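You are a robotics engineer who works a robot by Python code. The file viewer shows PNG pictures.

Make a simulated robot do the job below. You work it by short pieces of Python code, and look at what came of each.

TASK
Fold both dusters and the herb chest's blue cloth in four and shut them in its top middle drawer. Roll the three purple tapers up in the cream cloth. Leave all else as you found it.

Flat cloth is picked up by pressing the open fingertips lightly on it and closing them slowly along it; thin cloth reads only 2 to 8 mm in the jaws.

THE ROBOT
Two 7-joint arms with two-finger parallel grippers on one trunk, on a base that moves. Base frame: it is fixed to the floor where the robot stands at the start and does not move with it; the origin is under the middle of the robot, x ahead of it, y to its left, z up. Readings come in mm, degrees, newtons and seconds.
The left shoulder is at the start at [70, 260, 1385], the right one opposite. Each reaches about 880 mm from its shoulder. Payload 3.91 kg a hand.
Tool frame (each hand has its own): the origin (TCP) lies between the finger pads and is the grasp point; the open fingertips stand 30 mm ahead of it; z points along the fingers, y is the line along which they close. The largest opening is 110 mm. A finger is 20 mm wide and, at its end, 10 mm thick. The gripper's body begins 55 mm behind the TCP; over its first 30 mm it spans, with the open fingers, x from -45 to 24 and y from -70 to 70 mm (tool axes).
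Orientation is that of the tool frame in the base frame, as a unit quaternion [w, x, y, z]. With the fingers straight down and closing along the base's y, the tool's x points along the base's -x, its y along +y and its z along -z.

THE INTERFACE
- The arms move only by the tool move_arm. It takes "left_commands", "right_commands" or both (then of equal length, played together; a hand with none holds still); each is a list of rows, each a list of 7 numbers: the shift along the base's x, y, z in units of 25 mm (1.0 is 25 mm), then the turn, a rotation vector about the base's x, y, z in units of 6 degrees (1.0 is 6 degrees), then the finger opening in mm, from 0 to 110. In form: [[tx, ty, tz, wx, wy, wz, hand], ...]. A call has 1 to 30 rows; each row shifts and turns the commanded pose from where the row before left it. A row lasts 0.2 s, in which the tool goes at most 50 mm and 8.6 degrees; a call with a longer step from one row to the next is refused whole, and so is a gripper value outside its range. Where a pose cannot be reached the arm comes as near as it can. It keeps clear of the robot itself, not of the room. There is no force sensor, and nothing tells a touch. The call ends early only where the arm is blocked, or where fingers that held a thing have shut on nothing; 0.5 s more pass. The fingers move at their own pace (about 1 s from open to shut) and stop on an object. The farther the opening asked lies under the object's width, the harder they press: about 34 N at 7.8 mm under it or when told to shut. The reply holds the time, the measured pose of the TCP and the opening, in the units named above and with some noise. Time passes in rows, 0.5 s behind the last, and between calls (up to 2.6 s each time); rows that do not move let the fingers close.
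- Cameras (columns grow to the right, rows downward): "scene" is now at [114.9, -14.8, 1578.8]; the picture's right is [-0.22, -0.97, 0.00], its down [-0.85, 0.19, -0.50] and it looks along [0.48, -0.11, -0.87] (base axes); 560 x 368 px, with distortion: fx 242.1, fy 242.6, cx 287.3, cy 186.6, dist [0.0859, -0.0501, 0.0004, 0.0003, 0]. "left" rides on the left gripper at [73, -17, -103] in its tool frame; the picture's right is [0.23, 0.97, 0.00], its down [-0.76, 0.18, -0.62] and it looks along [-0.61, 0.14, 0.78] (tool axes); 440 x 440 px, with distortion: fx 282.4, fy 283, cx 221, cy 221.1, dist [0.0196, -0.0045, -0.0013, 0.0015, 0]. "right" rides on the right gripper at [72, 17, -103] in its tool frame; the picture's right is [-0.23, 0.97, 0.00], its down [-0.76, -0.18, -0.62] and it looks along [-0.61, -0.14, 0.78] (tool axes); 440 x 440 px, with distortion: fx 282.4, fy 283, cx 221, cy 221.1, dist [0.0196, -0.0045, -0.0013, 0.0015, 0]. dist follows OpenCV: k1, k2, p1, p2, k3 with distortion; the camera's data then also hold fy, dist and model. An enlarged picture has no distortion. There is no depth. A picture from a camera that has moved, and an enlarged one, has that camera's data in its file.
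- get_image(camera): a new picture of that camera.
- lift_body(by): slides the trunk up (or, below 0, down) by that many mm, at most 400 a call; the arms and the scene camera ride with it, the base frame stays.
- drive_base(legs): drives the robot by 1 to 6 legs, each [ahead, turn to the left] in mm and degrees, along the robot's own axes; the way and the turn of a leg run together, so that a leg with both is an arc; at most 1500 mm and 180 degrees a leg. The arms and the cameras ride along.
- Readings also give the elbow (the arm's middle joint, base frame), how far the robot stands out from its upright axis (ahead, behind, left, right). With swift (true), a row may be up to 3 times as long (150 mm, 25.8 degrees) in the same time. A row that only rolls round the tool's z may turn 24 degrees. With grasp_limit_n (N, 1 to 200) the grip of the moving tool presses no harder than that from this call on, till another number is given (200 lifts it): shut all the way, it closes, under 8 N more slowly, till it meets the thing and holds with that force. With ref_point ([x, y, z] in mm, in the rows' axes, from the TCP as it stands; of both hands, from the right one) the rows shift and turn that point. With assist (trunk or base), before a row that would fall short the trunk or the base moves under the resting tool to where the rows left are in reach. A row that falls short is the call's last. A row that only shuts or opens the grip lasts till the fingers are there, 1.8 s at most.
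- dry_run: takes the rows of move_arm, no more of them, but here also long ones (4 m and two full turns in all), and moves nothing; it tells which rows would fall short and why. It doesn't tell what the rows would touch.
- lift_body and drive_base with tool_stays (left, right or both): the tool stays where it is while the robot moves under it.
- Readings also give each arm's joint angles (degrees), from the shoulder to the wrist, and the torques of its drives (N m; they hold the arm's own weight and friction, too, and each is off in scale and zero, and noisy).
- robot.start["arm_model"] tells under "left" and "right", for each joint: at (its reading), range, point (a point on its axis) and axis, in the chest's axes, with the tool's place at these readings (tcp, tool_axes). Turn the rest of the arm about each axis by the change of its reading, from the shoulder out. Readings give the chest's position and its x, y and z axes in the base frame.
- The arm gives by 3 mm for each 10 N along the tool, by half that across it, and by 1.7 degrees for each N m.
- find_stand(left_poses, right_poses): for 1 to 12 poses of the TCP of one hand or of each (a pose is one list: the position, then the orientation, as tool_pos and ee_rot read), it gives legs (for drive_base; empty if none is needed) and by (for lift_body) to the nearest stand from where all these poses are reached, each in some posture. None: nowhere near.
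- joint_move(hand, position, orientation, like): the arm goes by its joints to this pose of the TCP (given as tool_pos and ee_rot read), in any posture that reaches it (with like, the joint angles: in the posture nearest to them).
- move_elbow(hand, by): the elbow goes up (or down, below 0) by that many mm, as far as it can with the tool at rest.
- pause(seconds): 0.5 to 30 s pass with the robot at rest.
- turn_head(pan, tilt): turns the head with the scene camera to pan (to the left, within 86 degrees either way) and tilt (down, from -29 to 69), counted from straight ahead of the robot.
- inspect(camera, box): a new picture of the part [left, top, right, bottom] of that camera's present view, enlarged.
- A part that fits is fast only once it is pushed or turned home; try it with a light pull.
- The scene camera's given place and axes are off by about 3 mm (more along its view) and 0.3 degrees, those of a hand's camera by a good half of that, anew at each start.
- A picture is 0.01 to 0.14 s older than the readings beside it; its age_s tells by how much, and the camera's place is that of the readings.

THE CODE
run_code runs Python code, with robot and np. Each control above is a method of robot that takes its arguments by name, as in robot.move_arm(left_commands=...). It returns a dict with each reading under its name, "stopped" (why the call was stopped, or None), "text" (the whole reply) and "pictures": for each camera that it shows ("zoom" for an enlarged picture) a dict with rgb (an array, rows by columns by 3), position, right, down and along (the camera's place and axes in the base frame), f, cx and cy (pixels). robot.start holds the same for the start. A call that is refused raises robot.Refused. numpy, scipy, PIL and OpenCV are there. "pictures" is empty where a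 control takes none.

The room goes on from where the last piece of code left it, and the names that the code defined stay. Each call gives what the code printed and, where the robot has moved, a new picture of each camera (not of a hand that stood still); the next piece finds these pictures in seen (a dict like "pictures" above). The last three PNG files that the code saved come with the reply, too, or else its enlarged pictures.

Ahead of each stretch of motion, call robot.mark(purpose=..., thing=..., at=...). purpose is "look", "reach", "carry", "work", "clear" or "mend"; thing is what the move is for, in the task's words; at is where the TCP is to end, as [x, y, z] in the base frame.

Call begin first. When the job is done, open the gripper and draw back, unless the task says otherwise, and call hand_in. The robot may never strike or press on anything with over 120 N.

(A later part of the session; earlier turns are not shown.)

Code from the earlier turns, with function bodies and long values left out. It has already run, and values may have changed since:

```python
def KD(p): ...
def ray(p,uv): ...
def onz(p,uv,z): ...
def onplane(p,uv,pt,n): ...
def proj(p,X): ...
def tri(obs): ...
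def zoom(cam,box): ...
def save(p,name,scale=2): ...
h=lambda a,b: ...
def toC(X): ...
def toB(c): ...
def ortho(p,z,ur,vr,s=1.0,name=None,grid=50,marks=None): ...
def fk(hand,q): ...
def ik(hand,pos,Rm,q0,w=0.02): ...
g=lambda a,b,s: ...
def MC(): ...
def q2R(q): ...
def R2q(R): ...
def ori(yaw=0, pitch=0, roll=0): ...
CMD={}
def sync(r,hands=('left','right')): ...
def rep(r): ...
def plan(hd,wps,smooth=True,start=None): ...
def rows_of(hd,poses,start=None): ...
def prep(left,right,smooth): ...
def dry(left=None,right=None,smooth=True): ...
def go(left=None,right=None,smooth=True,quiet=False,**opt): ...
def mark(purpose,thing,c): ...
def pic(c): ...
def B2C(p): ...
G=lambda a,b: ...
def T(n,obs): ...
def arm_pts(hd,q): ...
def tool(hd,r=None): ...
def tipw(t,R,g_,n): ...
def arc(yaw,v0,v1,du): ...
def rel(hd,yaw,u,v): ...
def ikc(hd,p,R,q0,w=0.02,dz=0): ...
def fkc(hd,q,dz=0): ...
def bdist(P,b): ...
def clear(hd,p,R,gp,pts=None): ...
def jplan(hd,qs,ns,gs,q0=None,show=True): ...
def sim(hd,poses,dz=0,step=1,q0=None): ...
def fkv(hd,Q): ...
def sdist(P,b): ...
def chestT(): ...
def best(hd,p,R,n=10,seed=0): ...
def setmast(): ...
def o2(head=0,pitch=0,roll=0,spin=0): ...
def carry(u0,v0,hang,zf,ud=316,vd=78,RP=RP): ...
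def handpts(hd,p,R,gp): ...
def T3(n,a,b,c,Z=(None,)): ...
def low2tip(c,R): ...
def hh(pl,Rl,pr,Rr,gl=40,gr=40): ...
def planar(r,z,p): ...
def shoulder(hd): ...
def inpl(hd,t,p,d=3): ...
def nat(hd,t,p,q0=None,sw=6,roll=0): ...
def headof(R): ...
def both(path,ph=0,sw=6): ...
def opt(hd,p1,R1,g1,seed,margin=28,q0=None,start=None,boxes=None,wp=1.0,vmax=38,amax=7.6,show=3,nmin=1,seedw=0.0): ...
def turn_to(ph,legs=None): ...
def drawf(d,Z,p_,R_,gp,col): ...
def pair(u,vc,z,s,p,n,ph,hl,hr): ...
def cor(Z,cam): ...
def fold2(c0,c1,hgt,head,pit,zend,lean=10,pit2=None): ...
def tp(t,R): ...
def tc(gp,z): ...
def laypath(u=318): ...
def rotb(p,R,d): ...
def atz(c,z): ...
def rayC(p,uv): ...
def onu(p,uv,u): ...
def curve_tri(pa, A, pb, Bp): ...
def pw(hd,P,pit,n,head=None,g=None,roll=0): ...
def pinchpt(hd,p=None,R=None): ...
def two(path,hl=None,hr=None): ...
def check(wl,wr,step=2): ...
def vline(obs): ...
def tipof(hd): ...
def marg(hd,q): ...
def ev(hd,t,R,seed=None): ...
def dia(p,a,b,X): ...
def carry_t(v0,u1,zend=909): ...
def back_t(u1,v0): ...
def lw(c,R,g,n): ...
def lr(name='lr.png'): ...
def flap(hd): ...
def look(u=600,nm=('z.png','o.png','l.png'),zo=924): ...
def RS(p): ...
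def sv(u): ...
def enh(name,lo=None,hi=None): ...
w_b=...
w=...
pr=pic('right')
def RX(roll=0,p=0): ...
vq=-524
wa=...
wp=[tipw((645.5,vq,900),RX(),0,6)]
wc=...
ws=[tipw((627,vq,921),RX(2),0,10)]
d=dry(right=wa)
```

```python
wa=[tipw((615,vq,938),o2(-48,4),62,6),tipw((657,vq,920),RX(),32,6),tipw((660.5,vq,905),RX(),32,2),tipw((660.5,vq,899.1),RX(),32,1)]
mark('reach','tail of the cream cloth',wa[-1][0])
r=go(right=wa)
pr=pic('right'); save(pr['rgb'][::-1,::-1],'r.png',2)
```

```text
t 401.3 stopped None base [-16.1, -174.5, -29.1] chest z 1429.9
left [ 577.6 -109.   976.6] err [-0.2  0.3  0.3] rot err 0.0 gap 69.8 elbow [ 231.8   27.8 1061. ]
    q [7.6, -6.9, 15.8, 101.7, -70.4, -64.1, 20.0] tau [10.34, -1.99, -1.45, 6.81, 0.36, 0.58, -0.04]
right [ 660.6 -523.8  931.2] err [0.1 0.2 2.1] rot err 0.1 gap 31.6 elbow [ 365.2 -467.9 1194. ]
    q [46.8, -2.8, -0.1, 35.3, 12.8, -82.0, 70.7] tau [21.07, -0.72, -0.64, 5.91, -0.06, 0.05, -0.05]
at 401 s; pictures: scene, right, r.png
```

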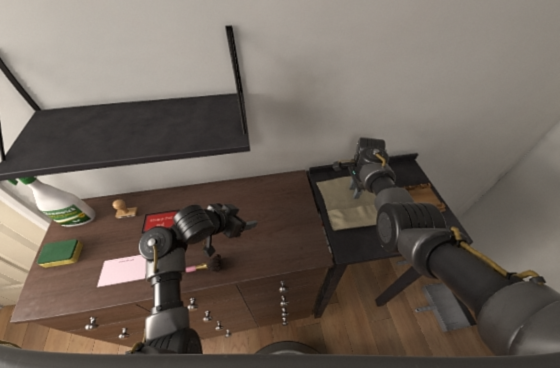

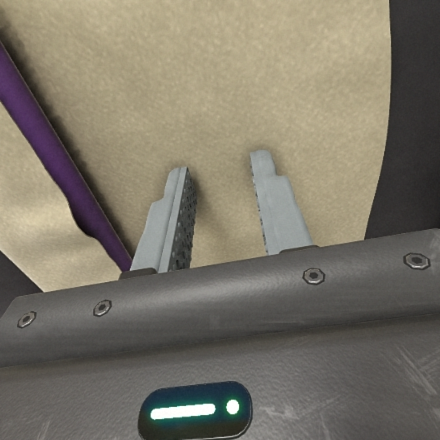

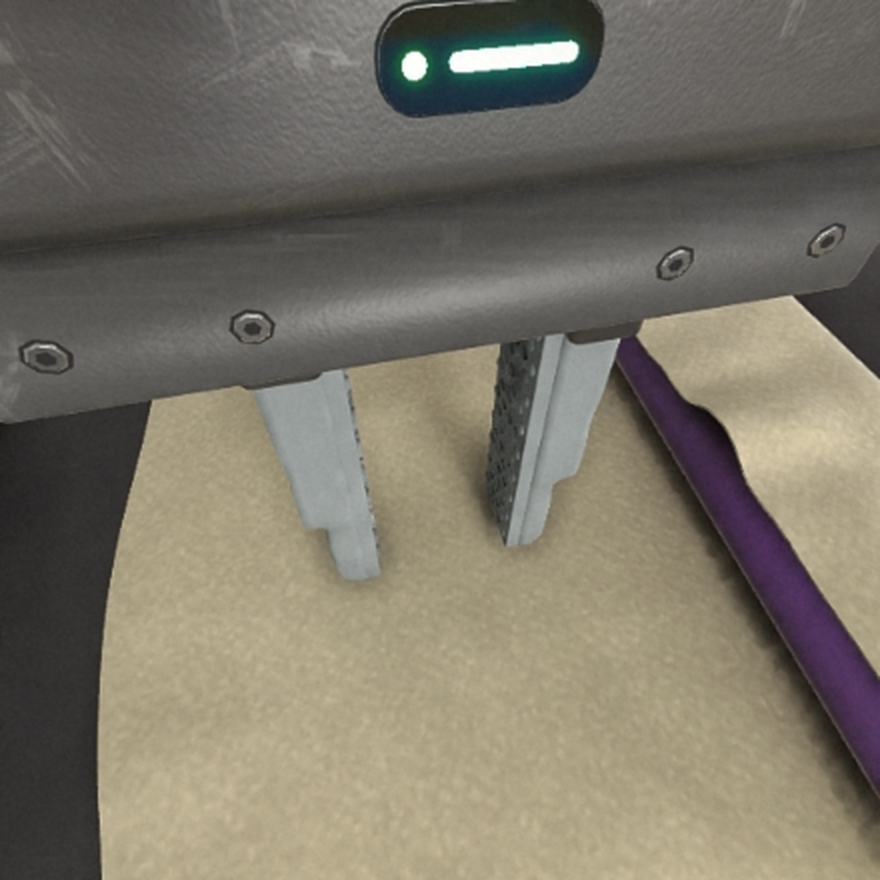

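```python
r=go(right=[tipw((645.3,vq,899.1),RX(),0,7),tipw((645.3,vq,899.1),RX(),0,1)],smooth=False)
pr=pic('right'); save(pr['rgb'][::-1,::-1],'r.png',2)
Z,ZL=look(615,('z.png',None,'l.png'))
```

```text
t 403.1 stopped None base [-16.1, -174.5, -29.1] chest z 1429.9
left [ 577.6 -109.   976.6] err [-0.2  0.3  0.3] rot err 0.0 gap 69.8 elbow [ 231.8   27.8 1061. ]
    q [7.6, -6.9, 15.8, 101.7, -70.4, -64.1, 20.1] tau [10.55, -2.26, -1.42, 7.12, 0.37, 0.55, -0.05]
right [ 645.7 -524.   931.2] err [0.4 0.  2.1] rot err 0.3 gap 1.6 elbow [ 345.6 -466.3 1171. ]
    q [42.2, -2.5, -1.2, 44.3, 14.4, -86.1, 69.4] tau [19.06, -0.13, -0.71, 5.36, 0.11, -0.1, -0.09]
at 403 s; pictures: scene, right, r.png, z.png, l.png
```

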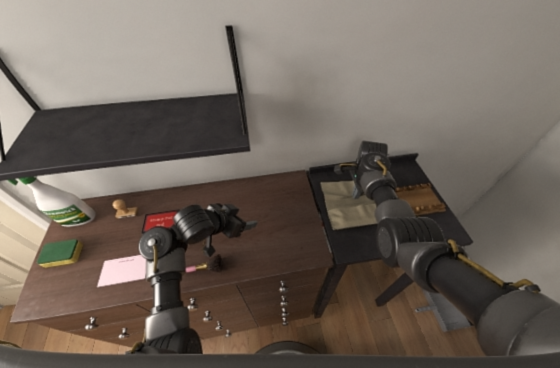

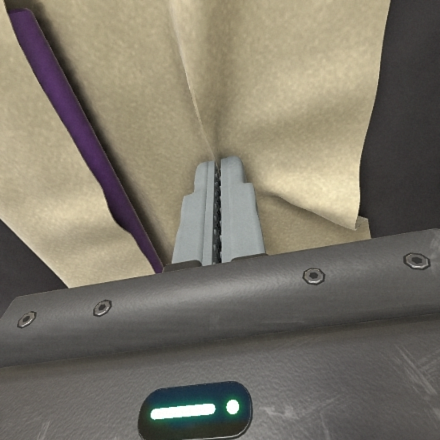

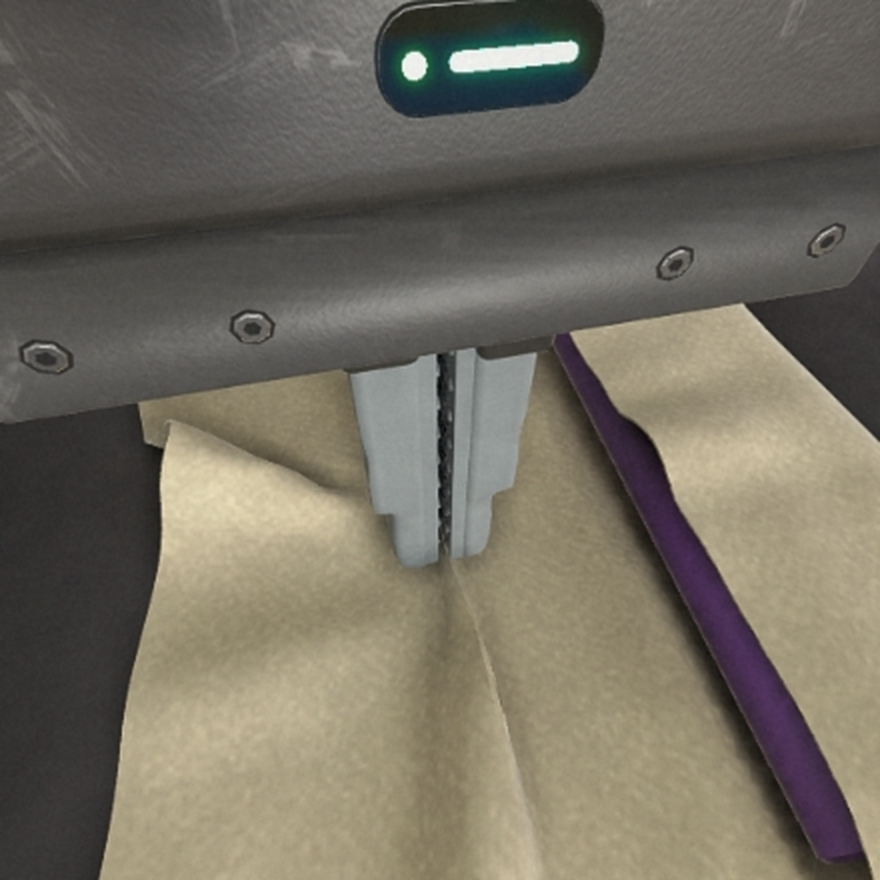

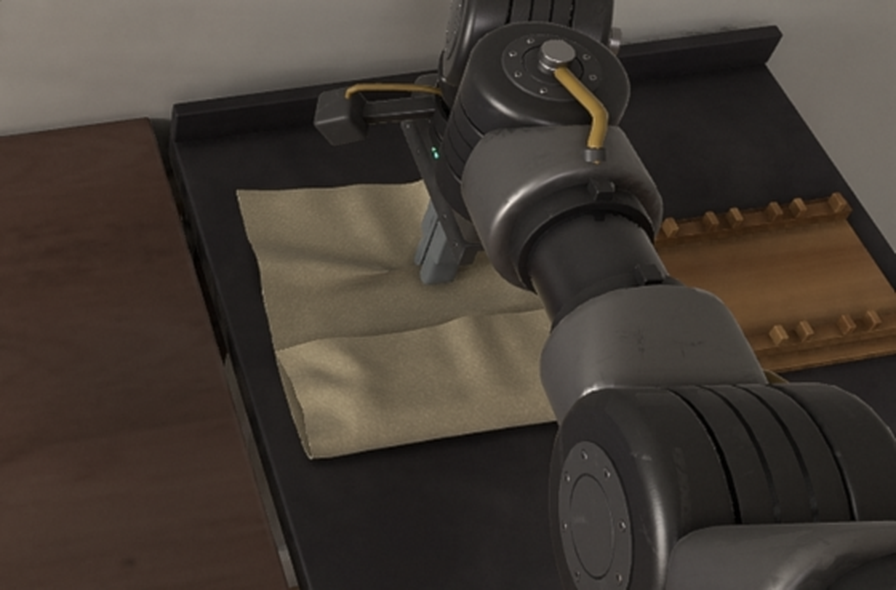

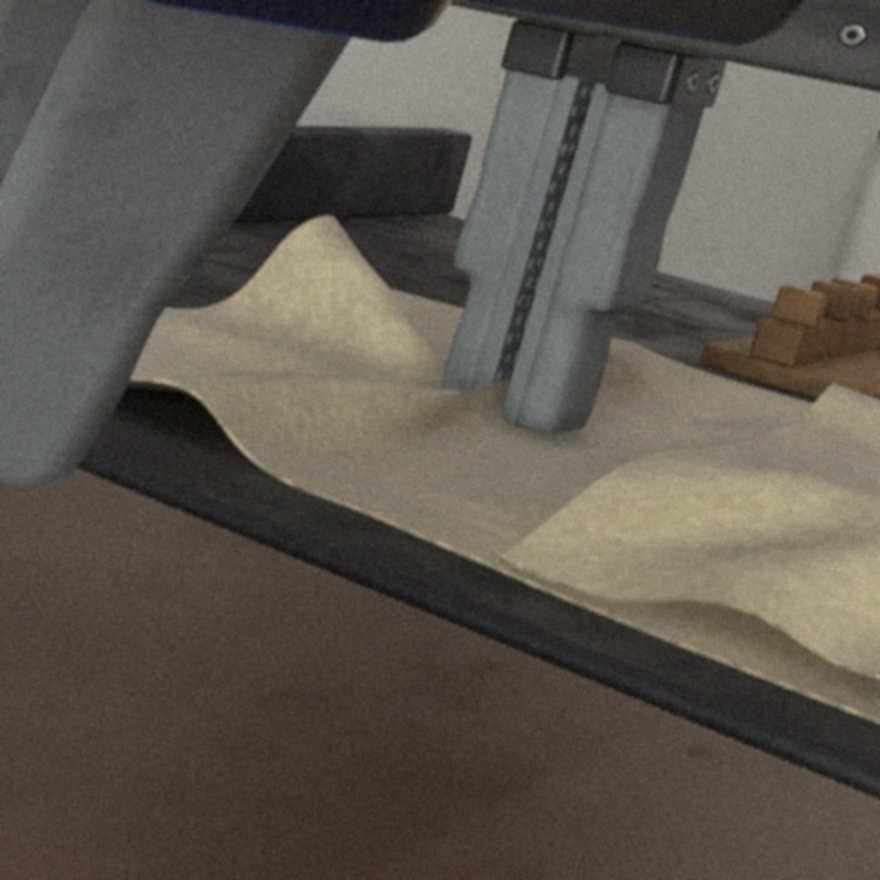

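```python
wc=[tipw((636,vq,927),RX(),0,3),tipw((613,vq,948),RX(),0,3),tipw((588,vq,955),RX(1),0,3),tipw((567,vq,949),RX(2),0,3),tipw((554,vq,936),RX(2),0,3)]
d=dry(right=wc); assert 'every' in d['text']
mark('work','tail of the cream cloth, over the flap edge',wc[-1][0])
r=go(right=wc)
pr=pic('right'); save(pr['rgb'][::-1,::-1],'r.png',2)
Z,ZL=look(595,('z.png',None,'l.png'))
```

```text
right_commands 15 max step 11.2 mm 0.3 deg
every row is in reach
t 406.7 stopped None base [-16.1, -174.5, -29.1] chest z 1429.9
left [ 577.9 -109.2  976.4] err [0.1 0.  0.1] rot err 0.0 gap 69.8 elbow [ 232.1   26.8 1061. ]
    q [7.6, -6.9, 15.9, 101.7, -70.4, -64.1, 20.1] tau [10.4, -2.27, -1.53, 7.03, 0.4, 0.55, -0.07]
right [ 552.7 -524.5  966.2] err [-0.2 -0.5  0.2] rot err 0.4 gap 1.6 elbow [ 248.3 -479.  1098. ]
    q [24.3, 2.5, -7.2, 82.5, 19.5, -105.5, 68.1] tau [17.37, -0.32, 0.28, 6.34, -0.04, 0.23, -0.01]
at 407 s; pictures: scene, right, r.png, z.png, l.png
```

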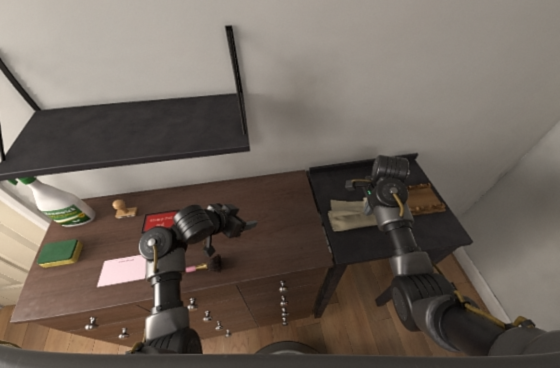

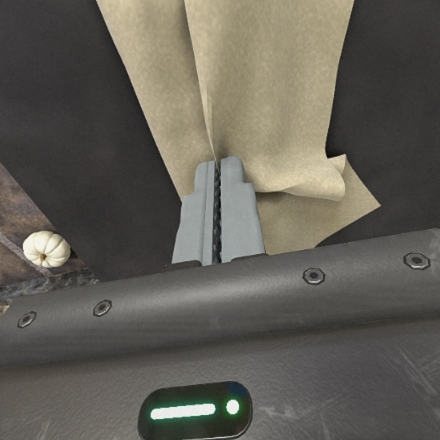

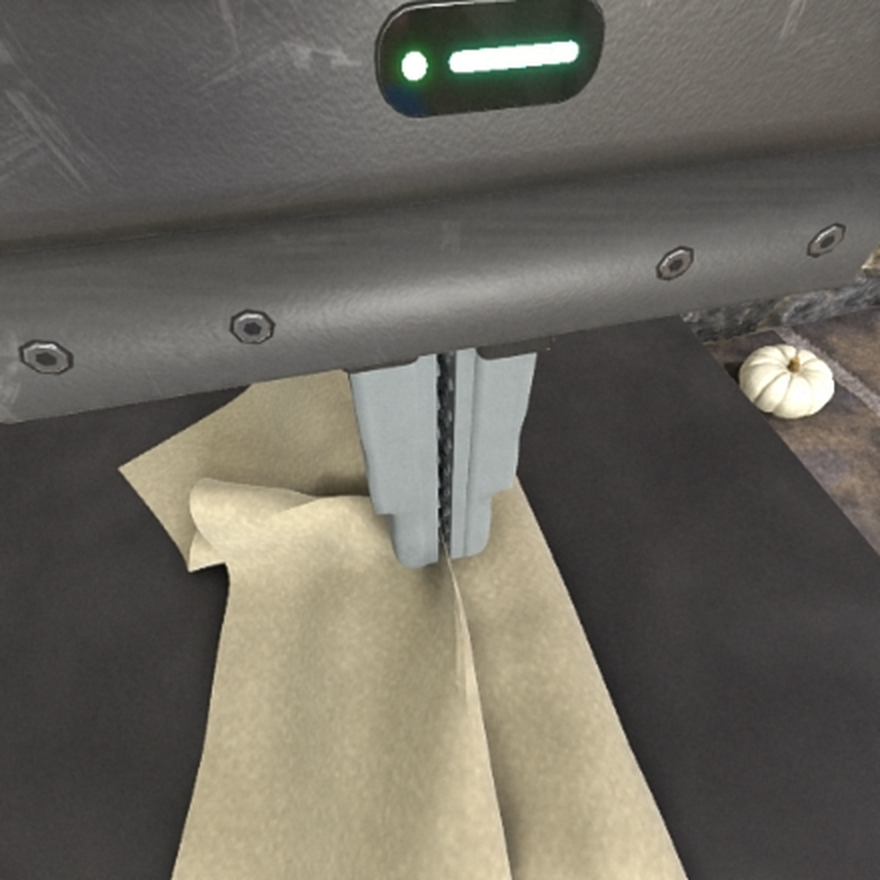

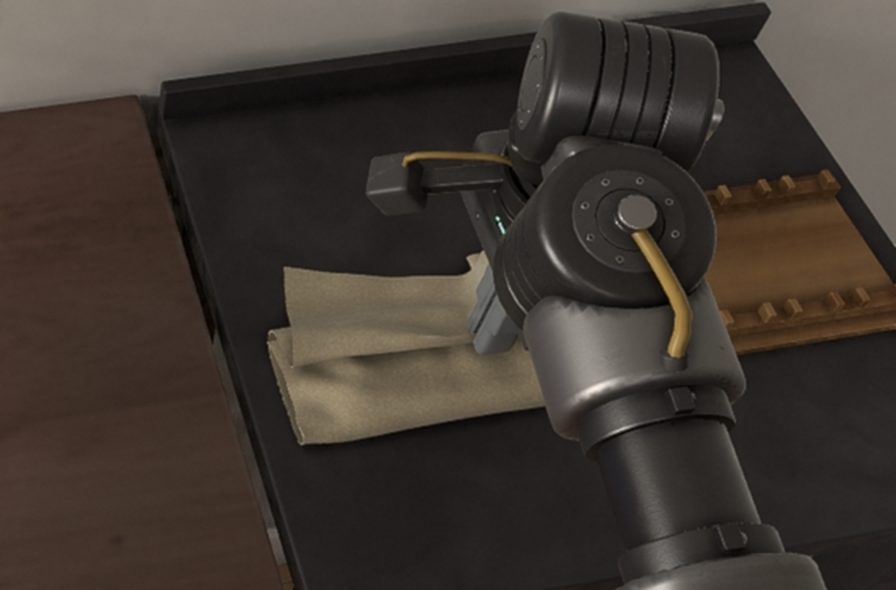

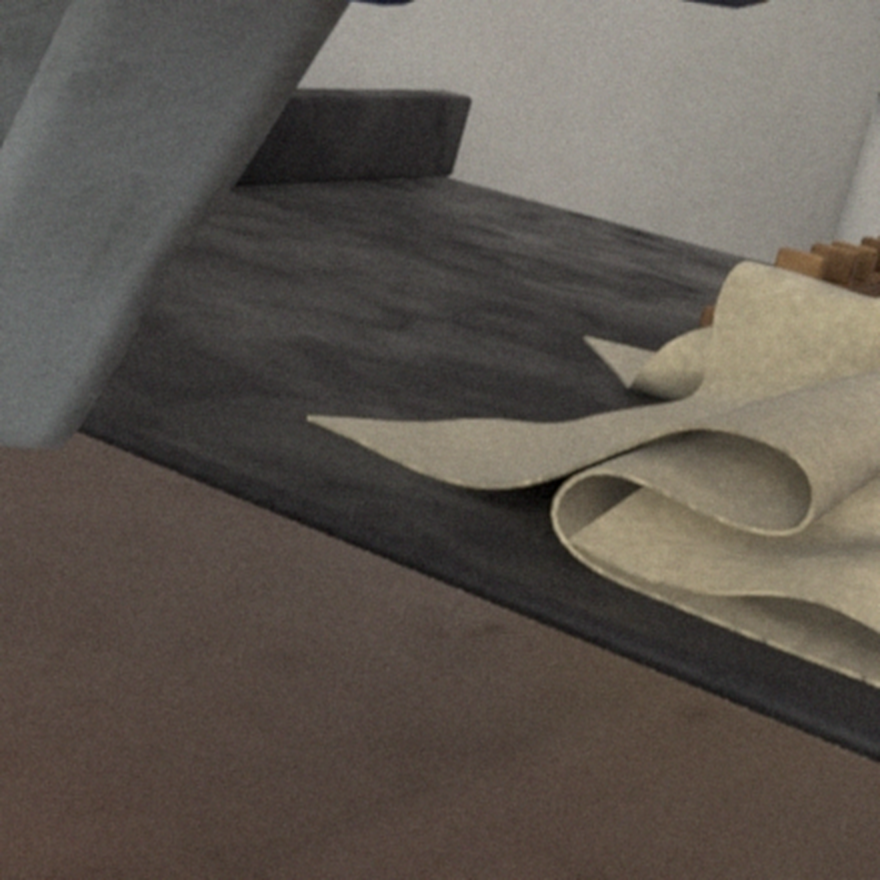

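```python
ws=[tipw((549,vq,926),RX(2),0,2),tipw((549,vq,920.8),RX(2),0,1),tipw((600,vq-1,920.8),RX(2),0,8)]
d=dry(right=ws,smooth=False); assert 'every' in d['text']
mark('work','roll of cream cloth',tp((627,vq,921),RX(2)))
r=go(right=ws,smooth=False)
pr=pic('right'); save(pr['rgb'][::-1,::-1],'r.png',2)
Z,ZL=look(610,('z.png',None,'l.png'))
```

```text
right_commands 11 max step 6.4 mm 0.0 deg
every row is in reach
t 409.3 stopped None base [-16.1, -174.5, -29.1] chest z 1429.9
left [ 577.8 -109.   976.4] err [0.  0.2 0.1] rot err 0.0 gap 69.8 elbow [ 231.8   27.8 1061. ]
    q [7.6, -6.9, 15.8, 101.7, -70.4, -64.1, 20.0] tau [10.68, -2.14, -1.42, 6.88, 0.29, 0.54, -0.02]
right [ 598.7 -525.1  952. ] err [-0.3 -0.1  1.2] rot err 0.2 gap 1.6 elbow [ 288.7 -470.2 1122. ]
    q [31.2, -0.1, -5.0, 68.2, 18.7, -97.5, 67.1] tau [18.05, -1.03, -0.2, 5.62, -0.14, 0.22, -0.01]
at 410 s; pictures: scene, right, r.png, z.png, l.png
```

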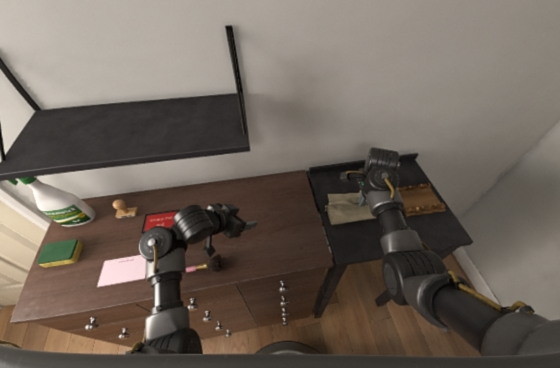

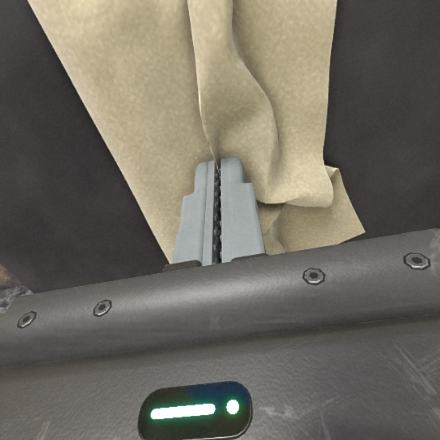

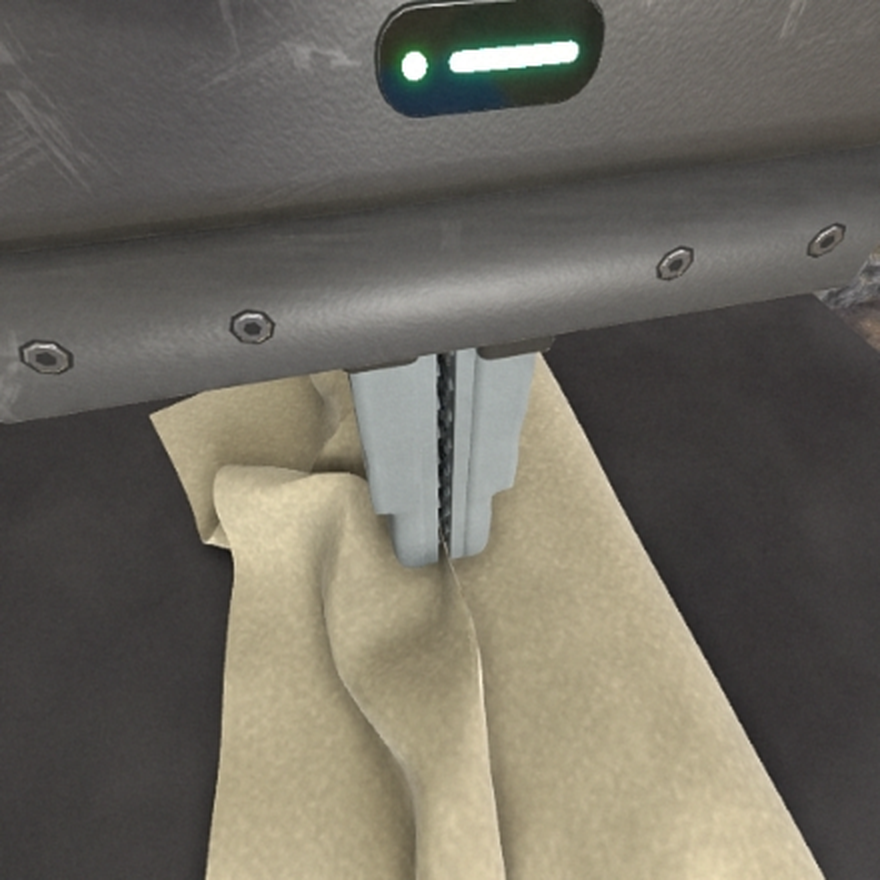

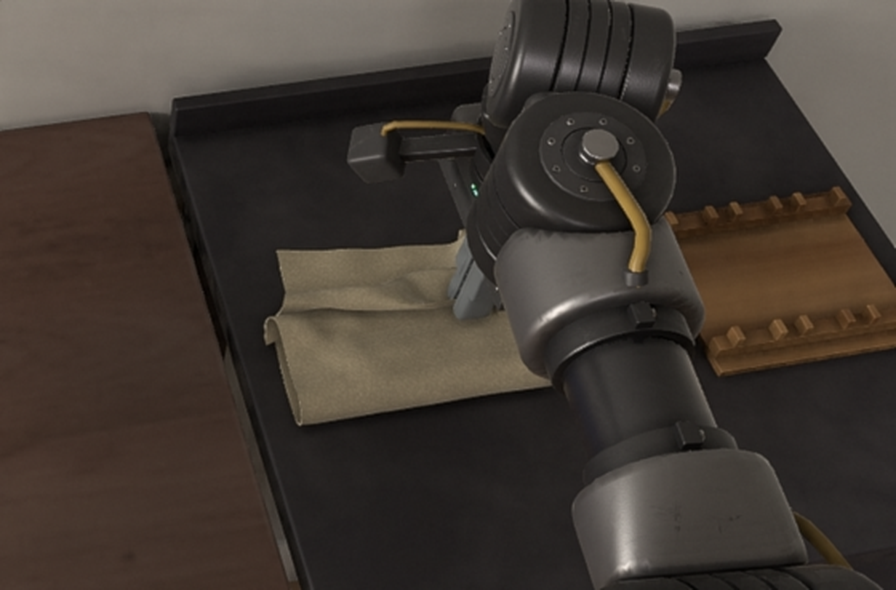

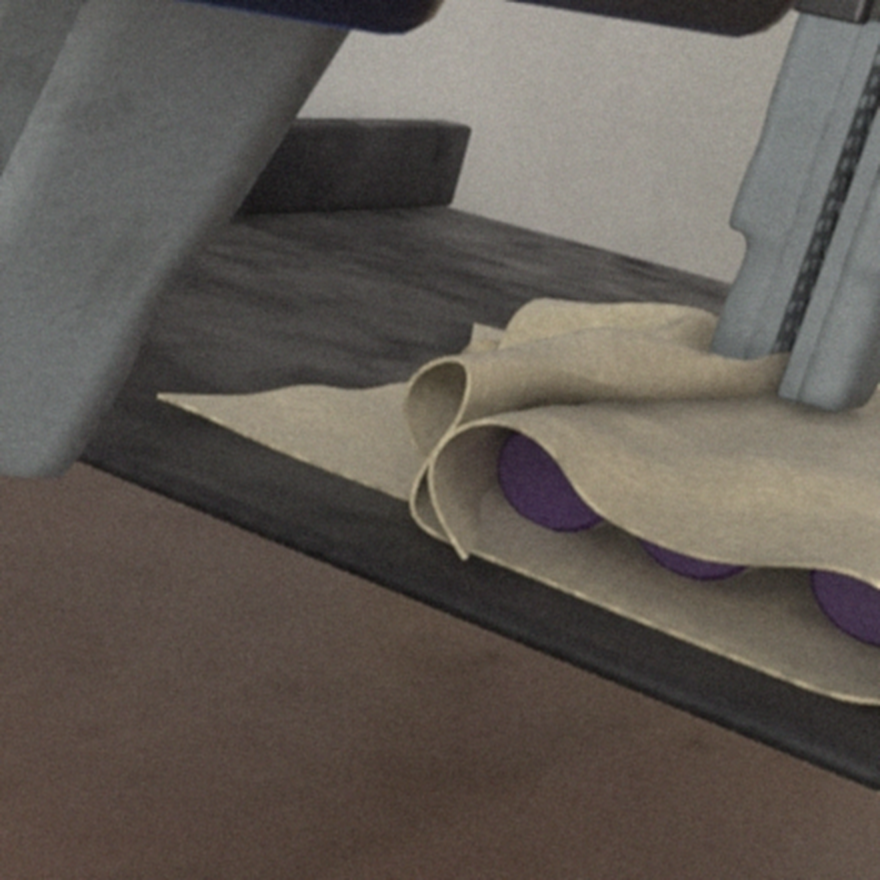

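```python
ws=[tipw((604,vq-1,920.2),RX(2),0,1),tipw((630,vq-1.5,920.2),RX(2),0,5)]
d=dry(right=ws,smooth=False); assert 'every' in d['text']
r=go(right=ws,smooth=False)
pr=pic('right'); save(pr['rgb'][::-1,::-1],'r.png',2)
Z,ZL=look(620,('z.png',None,'l.png'))
```

```text
right_commands 6 max step 5.2 mm 0.0 deg
every row is in reach
t 411.1 stopped None base [-16.1, -174.5, -29.1] chest z 1429.9
left [ 577.5 -108.7  976.6] err [-0.3  0.5  0.3] rot err 0.1 gap 69.8 elbow [ 231.8   27.8 1061. ]
    q [7.6, -6.9, 15.8, 101.7, -70.4, -64.1, 20.0] tau [10.47, -2.15, -1.48, 6.84, 0.34, 0.56, -0.04]
right [ 628.3 -525.1  952.2] err [-0.6  0.4  2. ] rot err 0.2 gap 1.6 elbow [ 319.3 -467.  1146. ]
    q [36.8, -1.4, -3.5, 58.1, 17.8, -93.1, 67.2] tau [18.35, -0.72, -0.64, 5.2, -0.04, 0.3, 0.0]
at 411 s; pictures: scene, right, r.png, z.png, l.png
```

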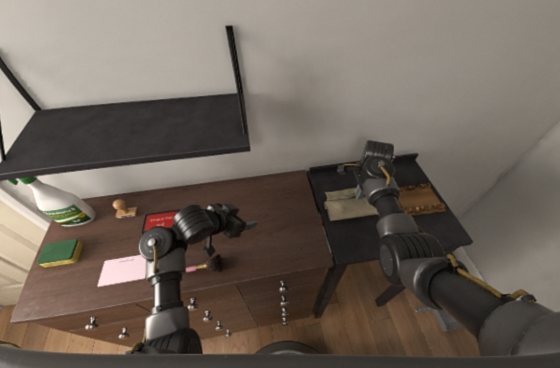

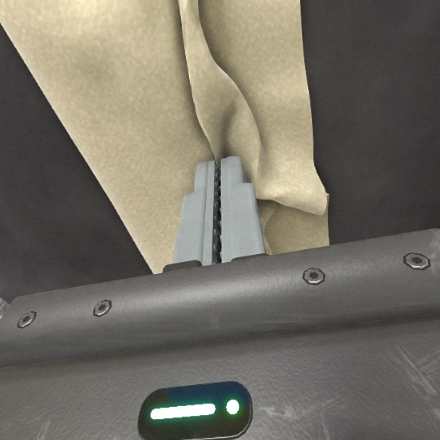

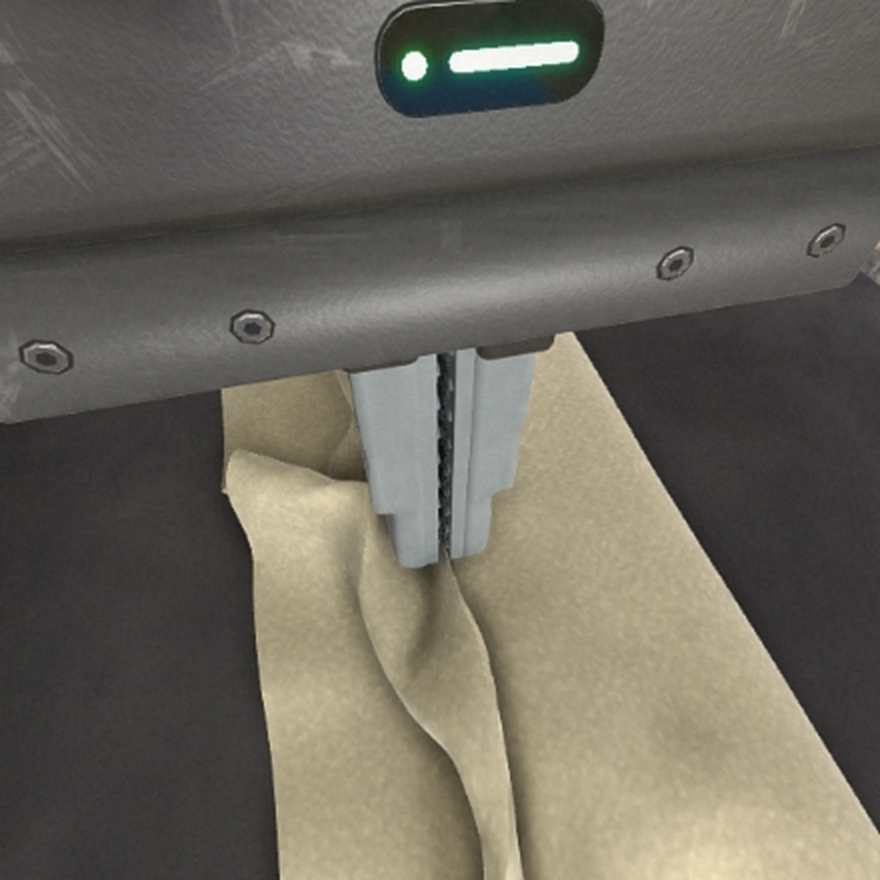

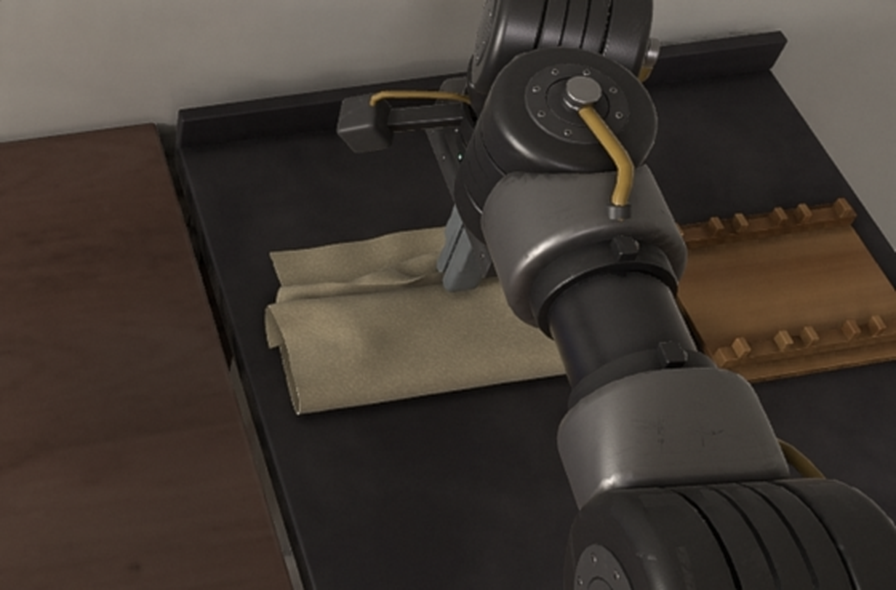

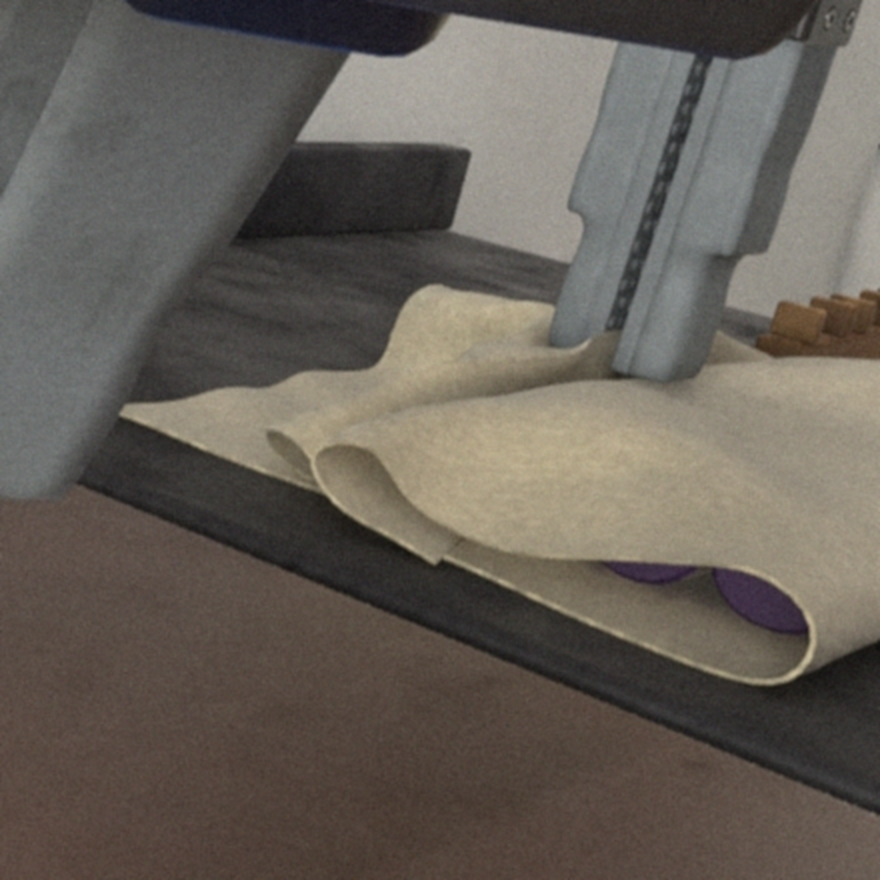

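```python
p,R_,_=CMD['right']
mark('clear','tail of the cream cloth',tp((660,-530,945),RS(8)))
r=go(right=[(p+[0,0,3.5],R_,0,1)],quiet=True)
r=go(right=[(p+[0,0,3.5],R_,22,1)],quiet=True)
w=[tipw((634,-526,942),o2(-80,1,2),28,2),tipw((652,-528,950),o2(-40,5),50,5),tipw((664,-528,944),RS(8),70,6)]
d=dry(right=w); assert 'every' in d['text']
r=go(right=w)
pr=pic('right'); save(pr['rgb'][::-1,::-1],'r.png',2)
ortho(cor(pr,'right'),903,(560,760),(-690,-380),3.2,'o2.png',grid=20)
Z,ZL=look(635,(None,None,'l.png'))
```

```text
right_commands 13 max step 11.4 mm 8.0 deg
every row is in reach
t 415.8 stopped None base [-16.1, -174.5, -29.1] chest z 1429.9
left [ 577.9 -109.3  976.4] err [ 0.1 -0.1  0.1] rot err 0.1 gap 69.8 elbow [ 231.8   27.8 1061. ]
    q [7.6, -6.9, 15.8, 101.7, -70.4, -64.1, 20.1] tau [10.52, -2.19, -1.44, 7.01, 0.34, 0.54, -0.04]
right [ 659.1 -528.   973.6] err [-0.7 -0.1 -0.1] rot err 0.2 gap 69.8 elbow [ 329.1 -489.  1158. ]
    q [39.6, 1.0, 3.2, 56.8, -23.8, -88.5, 11.8] tau [21.48, -0.45, -0.14, 6.87, 0.08, 0.26, 0.01]
at 416 s; pictures: scene, right, r.png, o2.png, l.png
```

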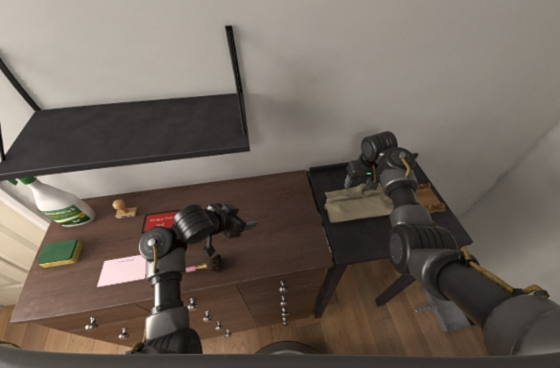

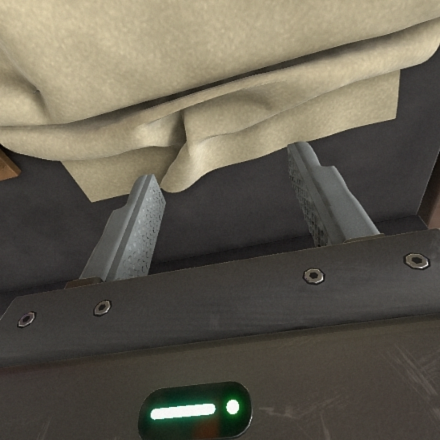

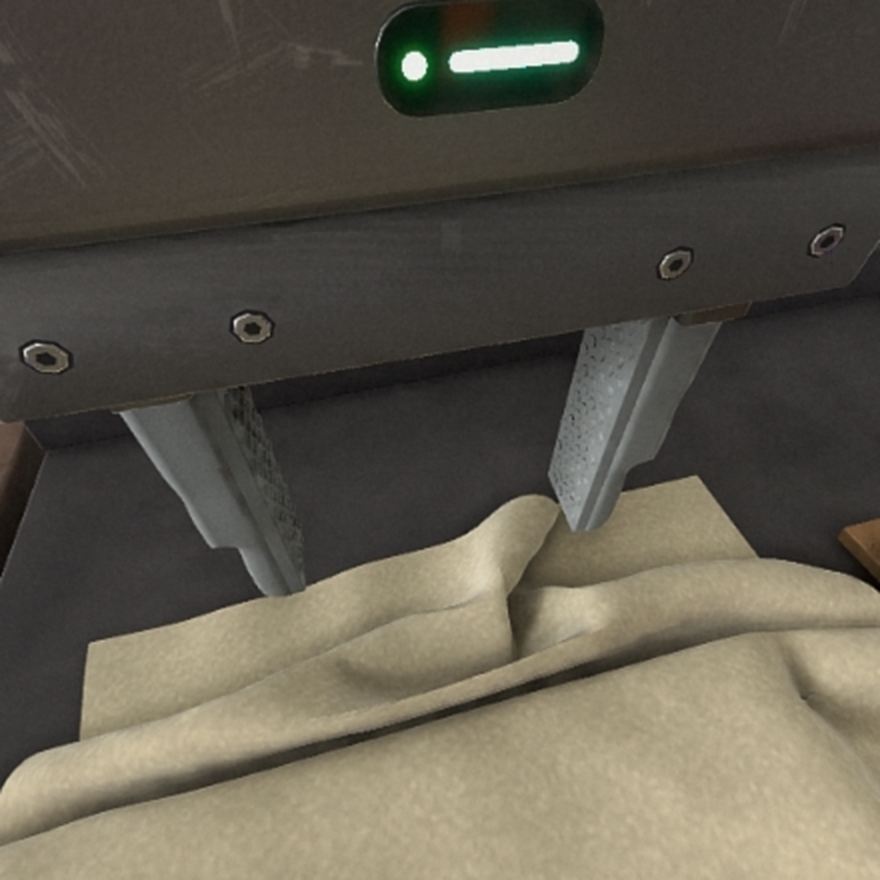

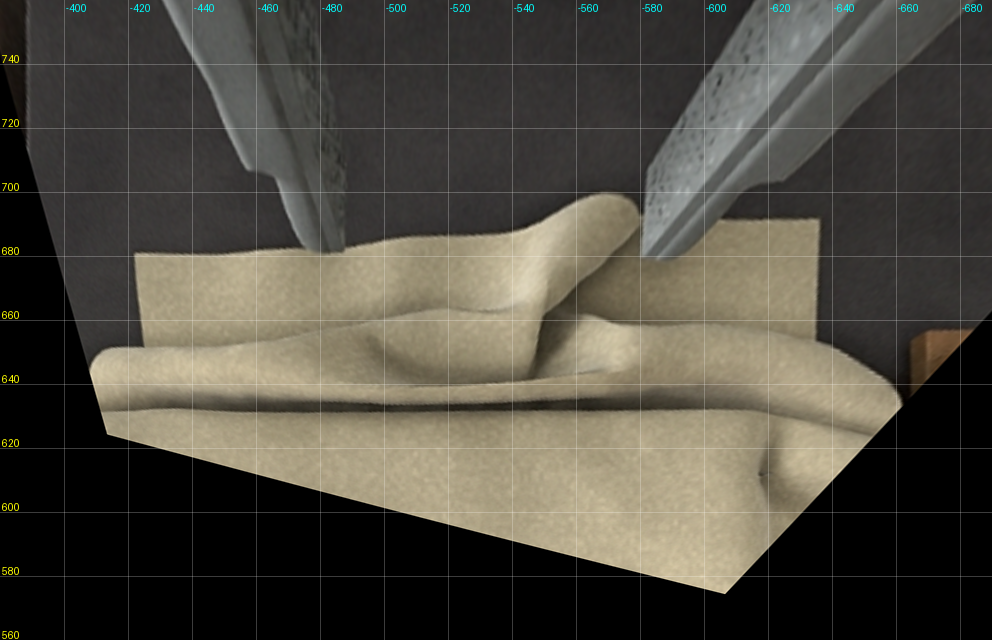

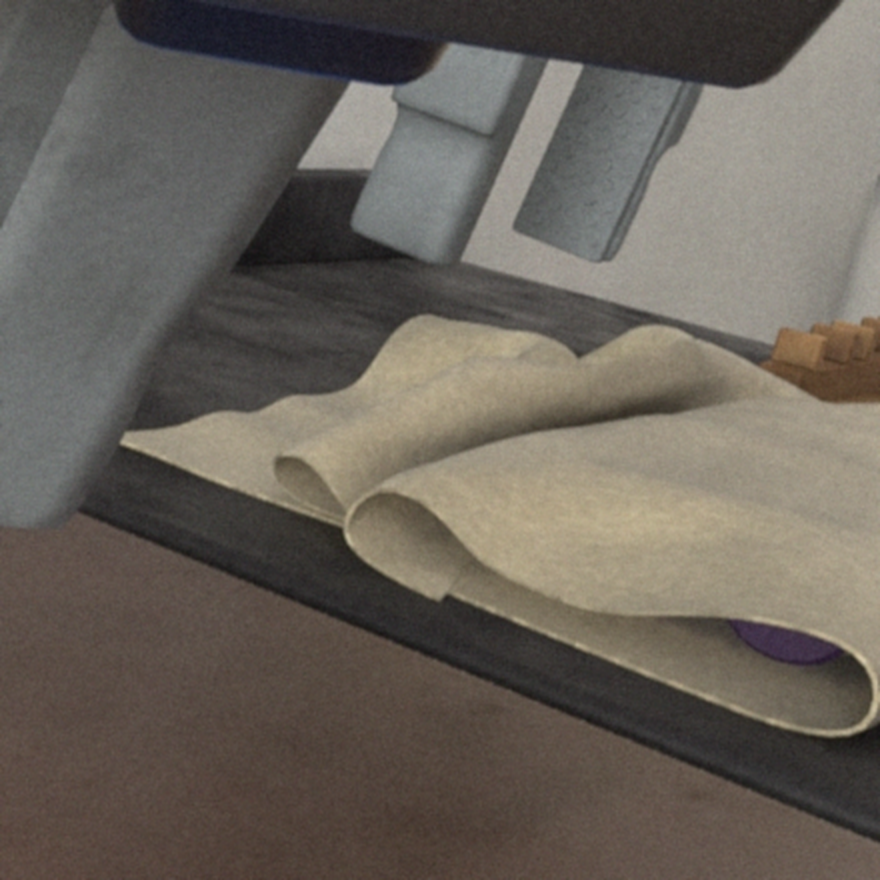

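```python
Ra=o2(2,13); Rb=o2(-3,19)
wA=[lw((674,-553,922),Ra,70,3),lw((675,-555,905),Ra,70,2),lw((675,-555,899.3),Ra,70,1)]
wB=[lw((722,-552,899.3),Rb,104,9)]
sim('right',plan('right',wA+wB),step=3); d=dry(right=wA+wB)
if 'every' in d['text']:
    mark('reach','tail of the cream cloth',wA[-1][0])
    r=go(right=wA)
    pr=pic('right'); save(pr['rgb'][::-1,::-1],'r.png',2)
```

```text
1 [ 668.  -539.7  967.6] q [ 40.8   2.4   2.7  53.3 -23.6 -84.2  10.3] e0 elb [ 332.8 -498.6 1164. ] side 34
4 [ 677.7 -554.3  944.8] q [ 41.7   4.3   1.3  46.9 -22.9 -75.    7.2] e0 elb [ 334.3 -511.1 1168.8] side 11
7 [ 678.6 -554.9  930.8] q [ 41.8   4.5   0.   44.1 -21.3 -71.4   6.9] e0 elb [ 334.5 -512.1 1169.4] side 0
10 [ 687.1 -554.3  930.8] q [ 42.1   4.4  -0.9  43.2 -19.4 -68.8   7.5] e0 elb [ 336.4 -511.  1171. ] side 0
13 [ 705.  -553.1  930.8] q [ 45.2   3.9  -2.5  37.1 -16.1 -63.7   7.1] e0 elb [ 350.4 -509.3 1185.7] side 0
15 [ 721.7 -552.   930.9] q [ 49.5   3.1  -3.6  28.2 -12.8 -58.    5.7] e0 elb [ 369.  -506.6 1208. ] side 0
right_commands 15 max step 15.6 mm 2.0 deg
every row is in reach
t 417.4 stopped None base [-16.1, -174.5, -29.1] chest z 1429.7
left [ 577.5 -108.9  976.7] err [-0.2  0.3  0.4] rot err 0.1 gap 69.8 elbow [ 232.1   26.8 1060. ]
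    q [7.7, -6.9, 15.9, 101.7, -70.5, -64.1, 20.1] tau [10.32, -2.0, -1.49, 6.73, 0.37, 0.58, -0.05]
right [ 677.5 -555.4  932.7] err [-0.5 -0.5  1.9] rot err 0.3 gap 69.8 elbow [ 336.8 -517.  1172. ]
    q [42.4, 5.3, -0.7, 43.4, -24.5, -71.4, 9.9] tau [20.74, 1.29, 0.23, 5.63, -0.01, 0.23, -0.08]
at 417 s; pictures: scene, right, r.png
```

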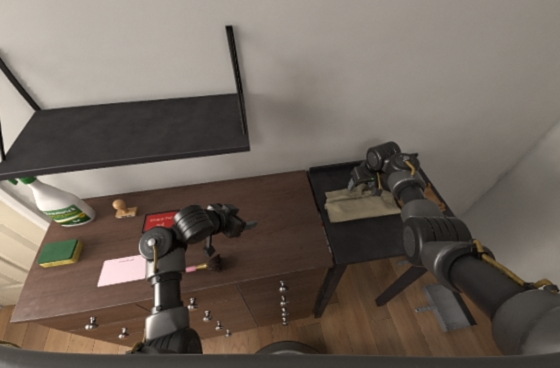

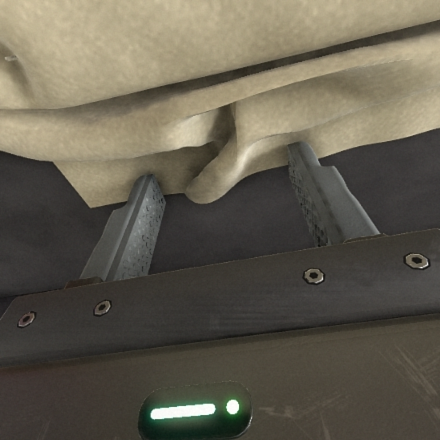

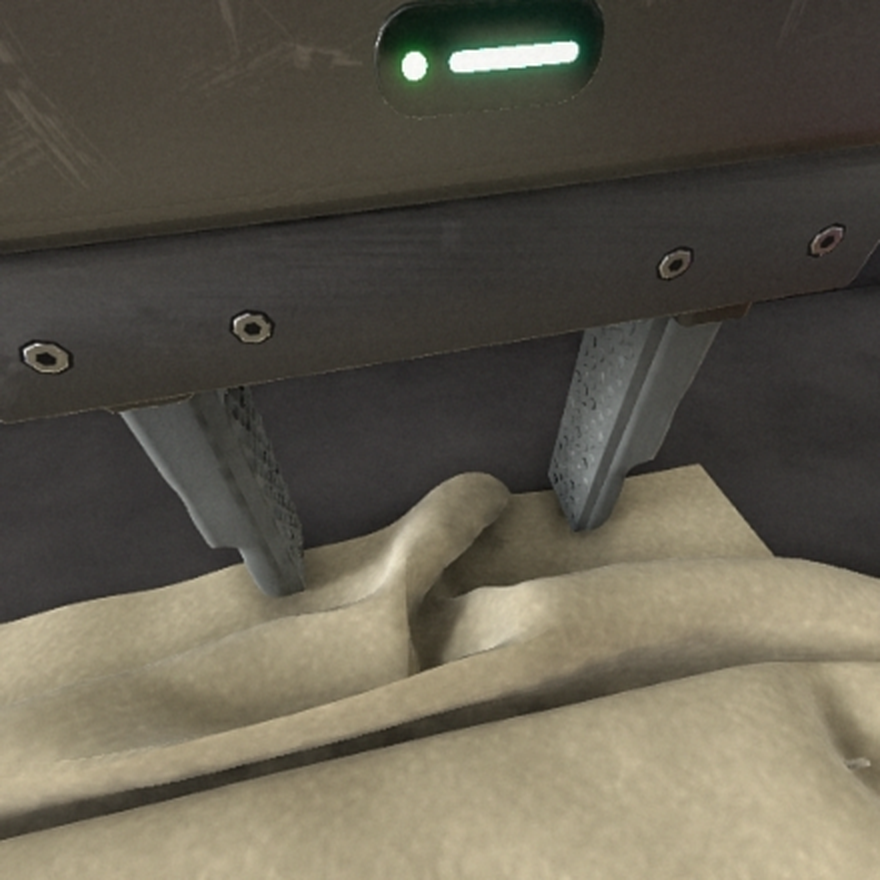

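```python
mark('work','tail of the cream cloth, smoothed',wB[-1][0])
r=go(right=wB,smooth=False)
pr=pic('right'); save(pr['rgb'][::-1,::-1],'r.png',2)
Z,ZL=look(640,('z.png',None,'l.png'))
```

```text
t 419.5 stopped None base [-16.1, -174.5, -29.1] chest z 1429.6
left [ 577.4 -108.9  976.7] err [-0.4  0.4  0.4] rot err 0.1 gap 69.8 elbow [ 232.1   26.8 1060. ]
    q [7.7, -6.9, 15.9, 101.7, -70.5, -64.1, 20.2] tau [10.68, -2.25, -1.43, 6.9, 0.32, 0.55, -0.04]
right [ 721.2 -552.9  932.8] err [-0.5 -0.9  1.9] rot err 0.3 gap 103.5 elbow [ 368.3 -510.3 1208. ]
    q [49.5, 3.7, -4.8, 28.6, -14.8, -57.9, 8.5] tau [21.55, -0.19, -0.1, 5.04, 0.03, 0.4, -0.07]
at 420 s; pictures: scene, right, r.png, z.png, l.png
```

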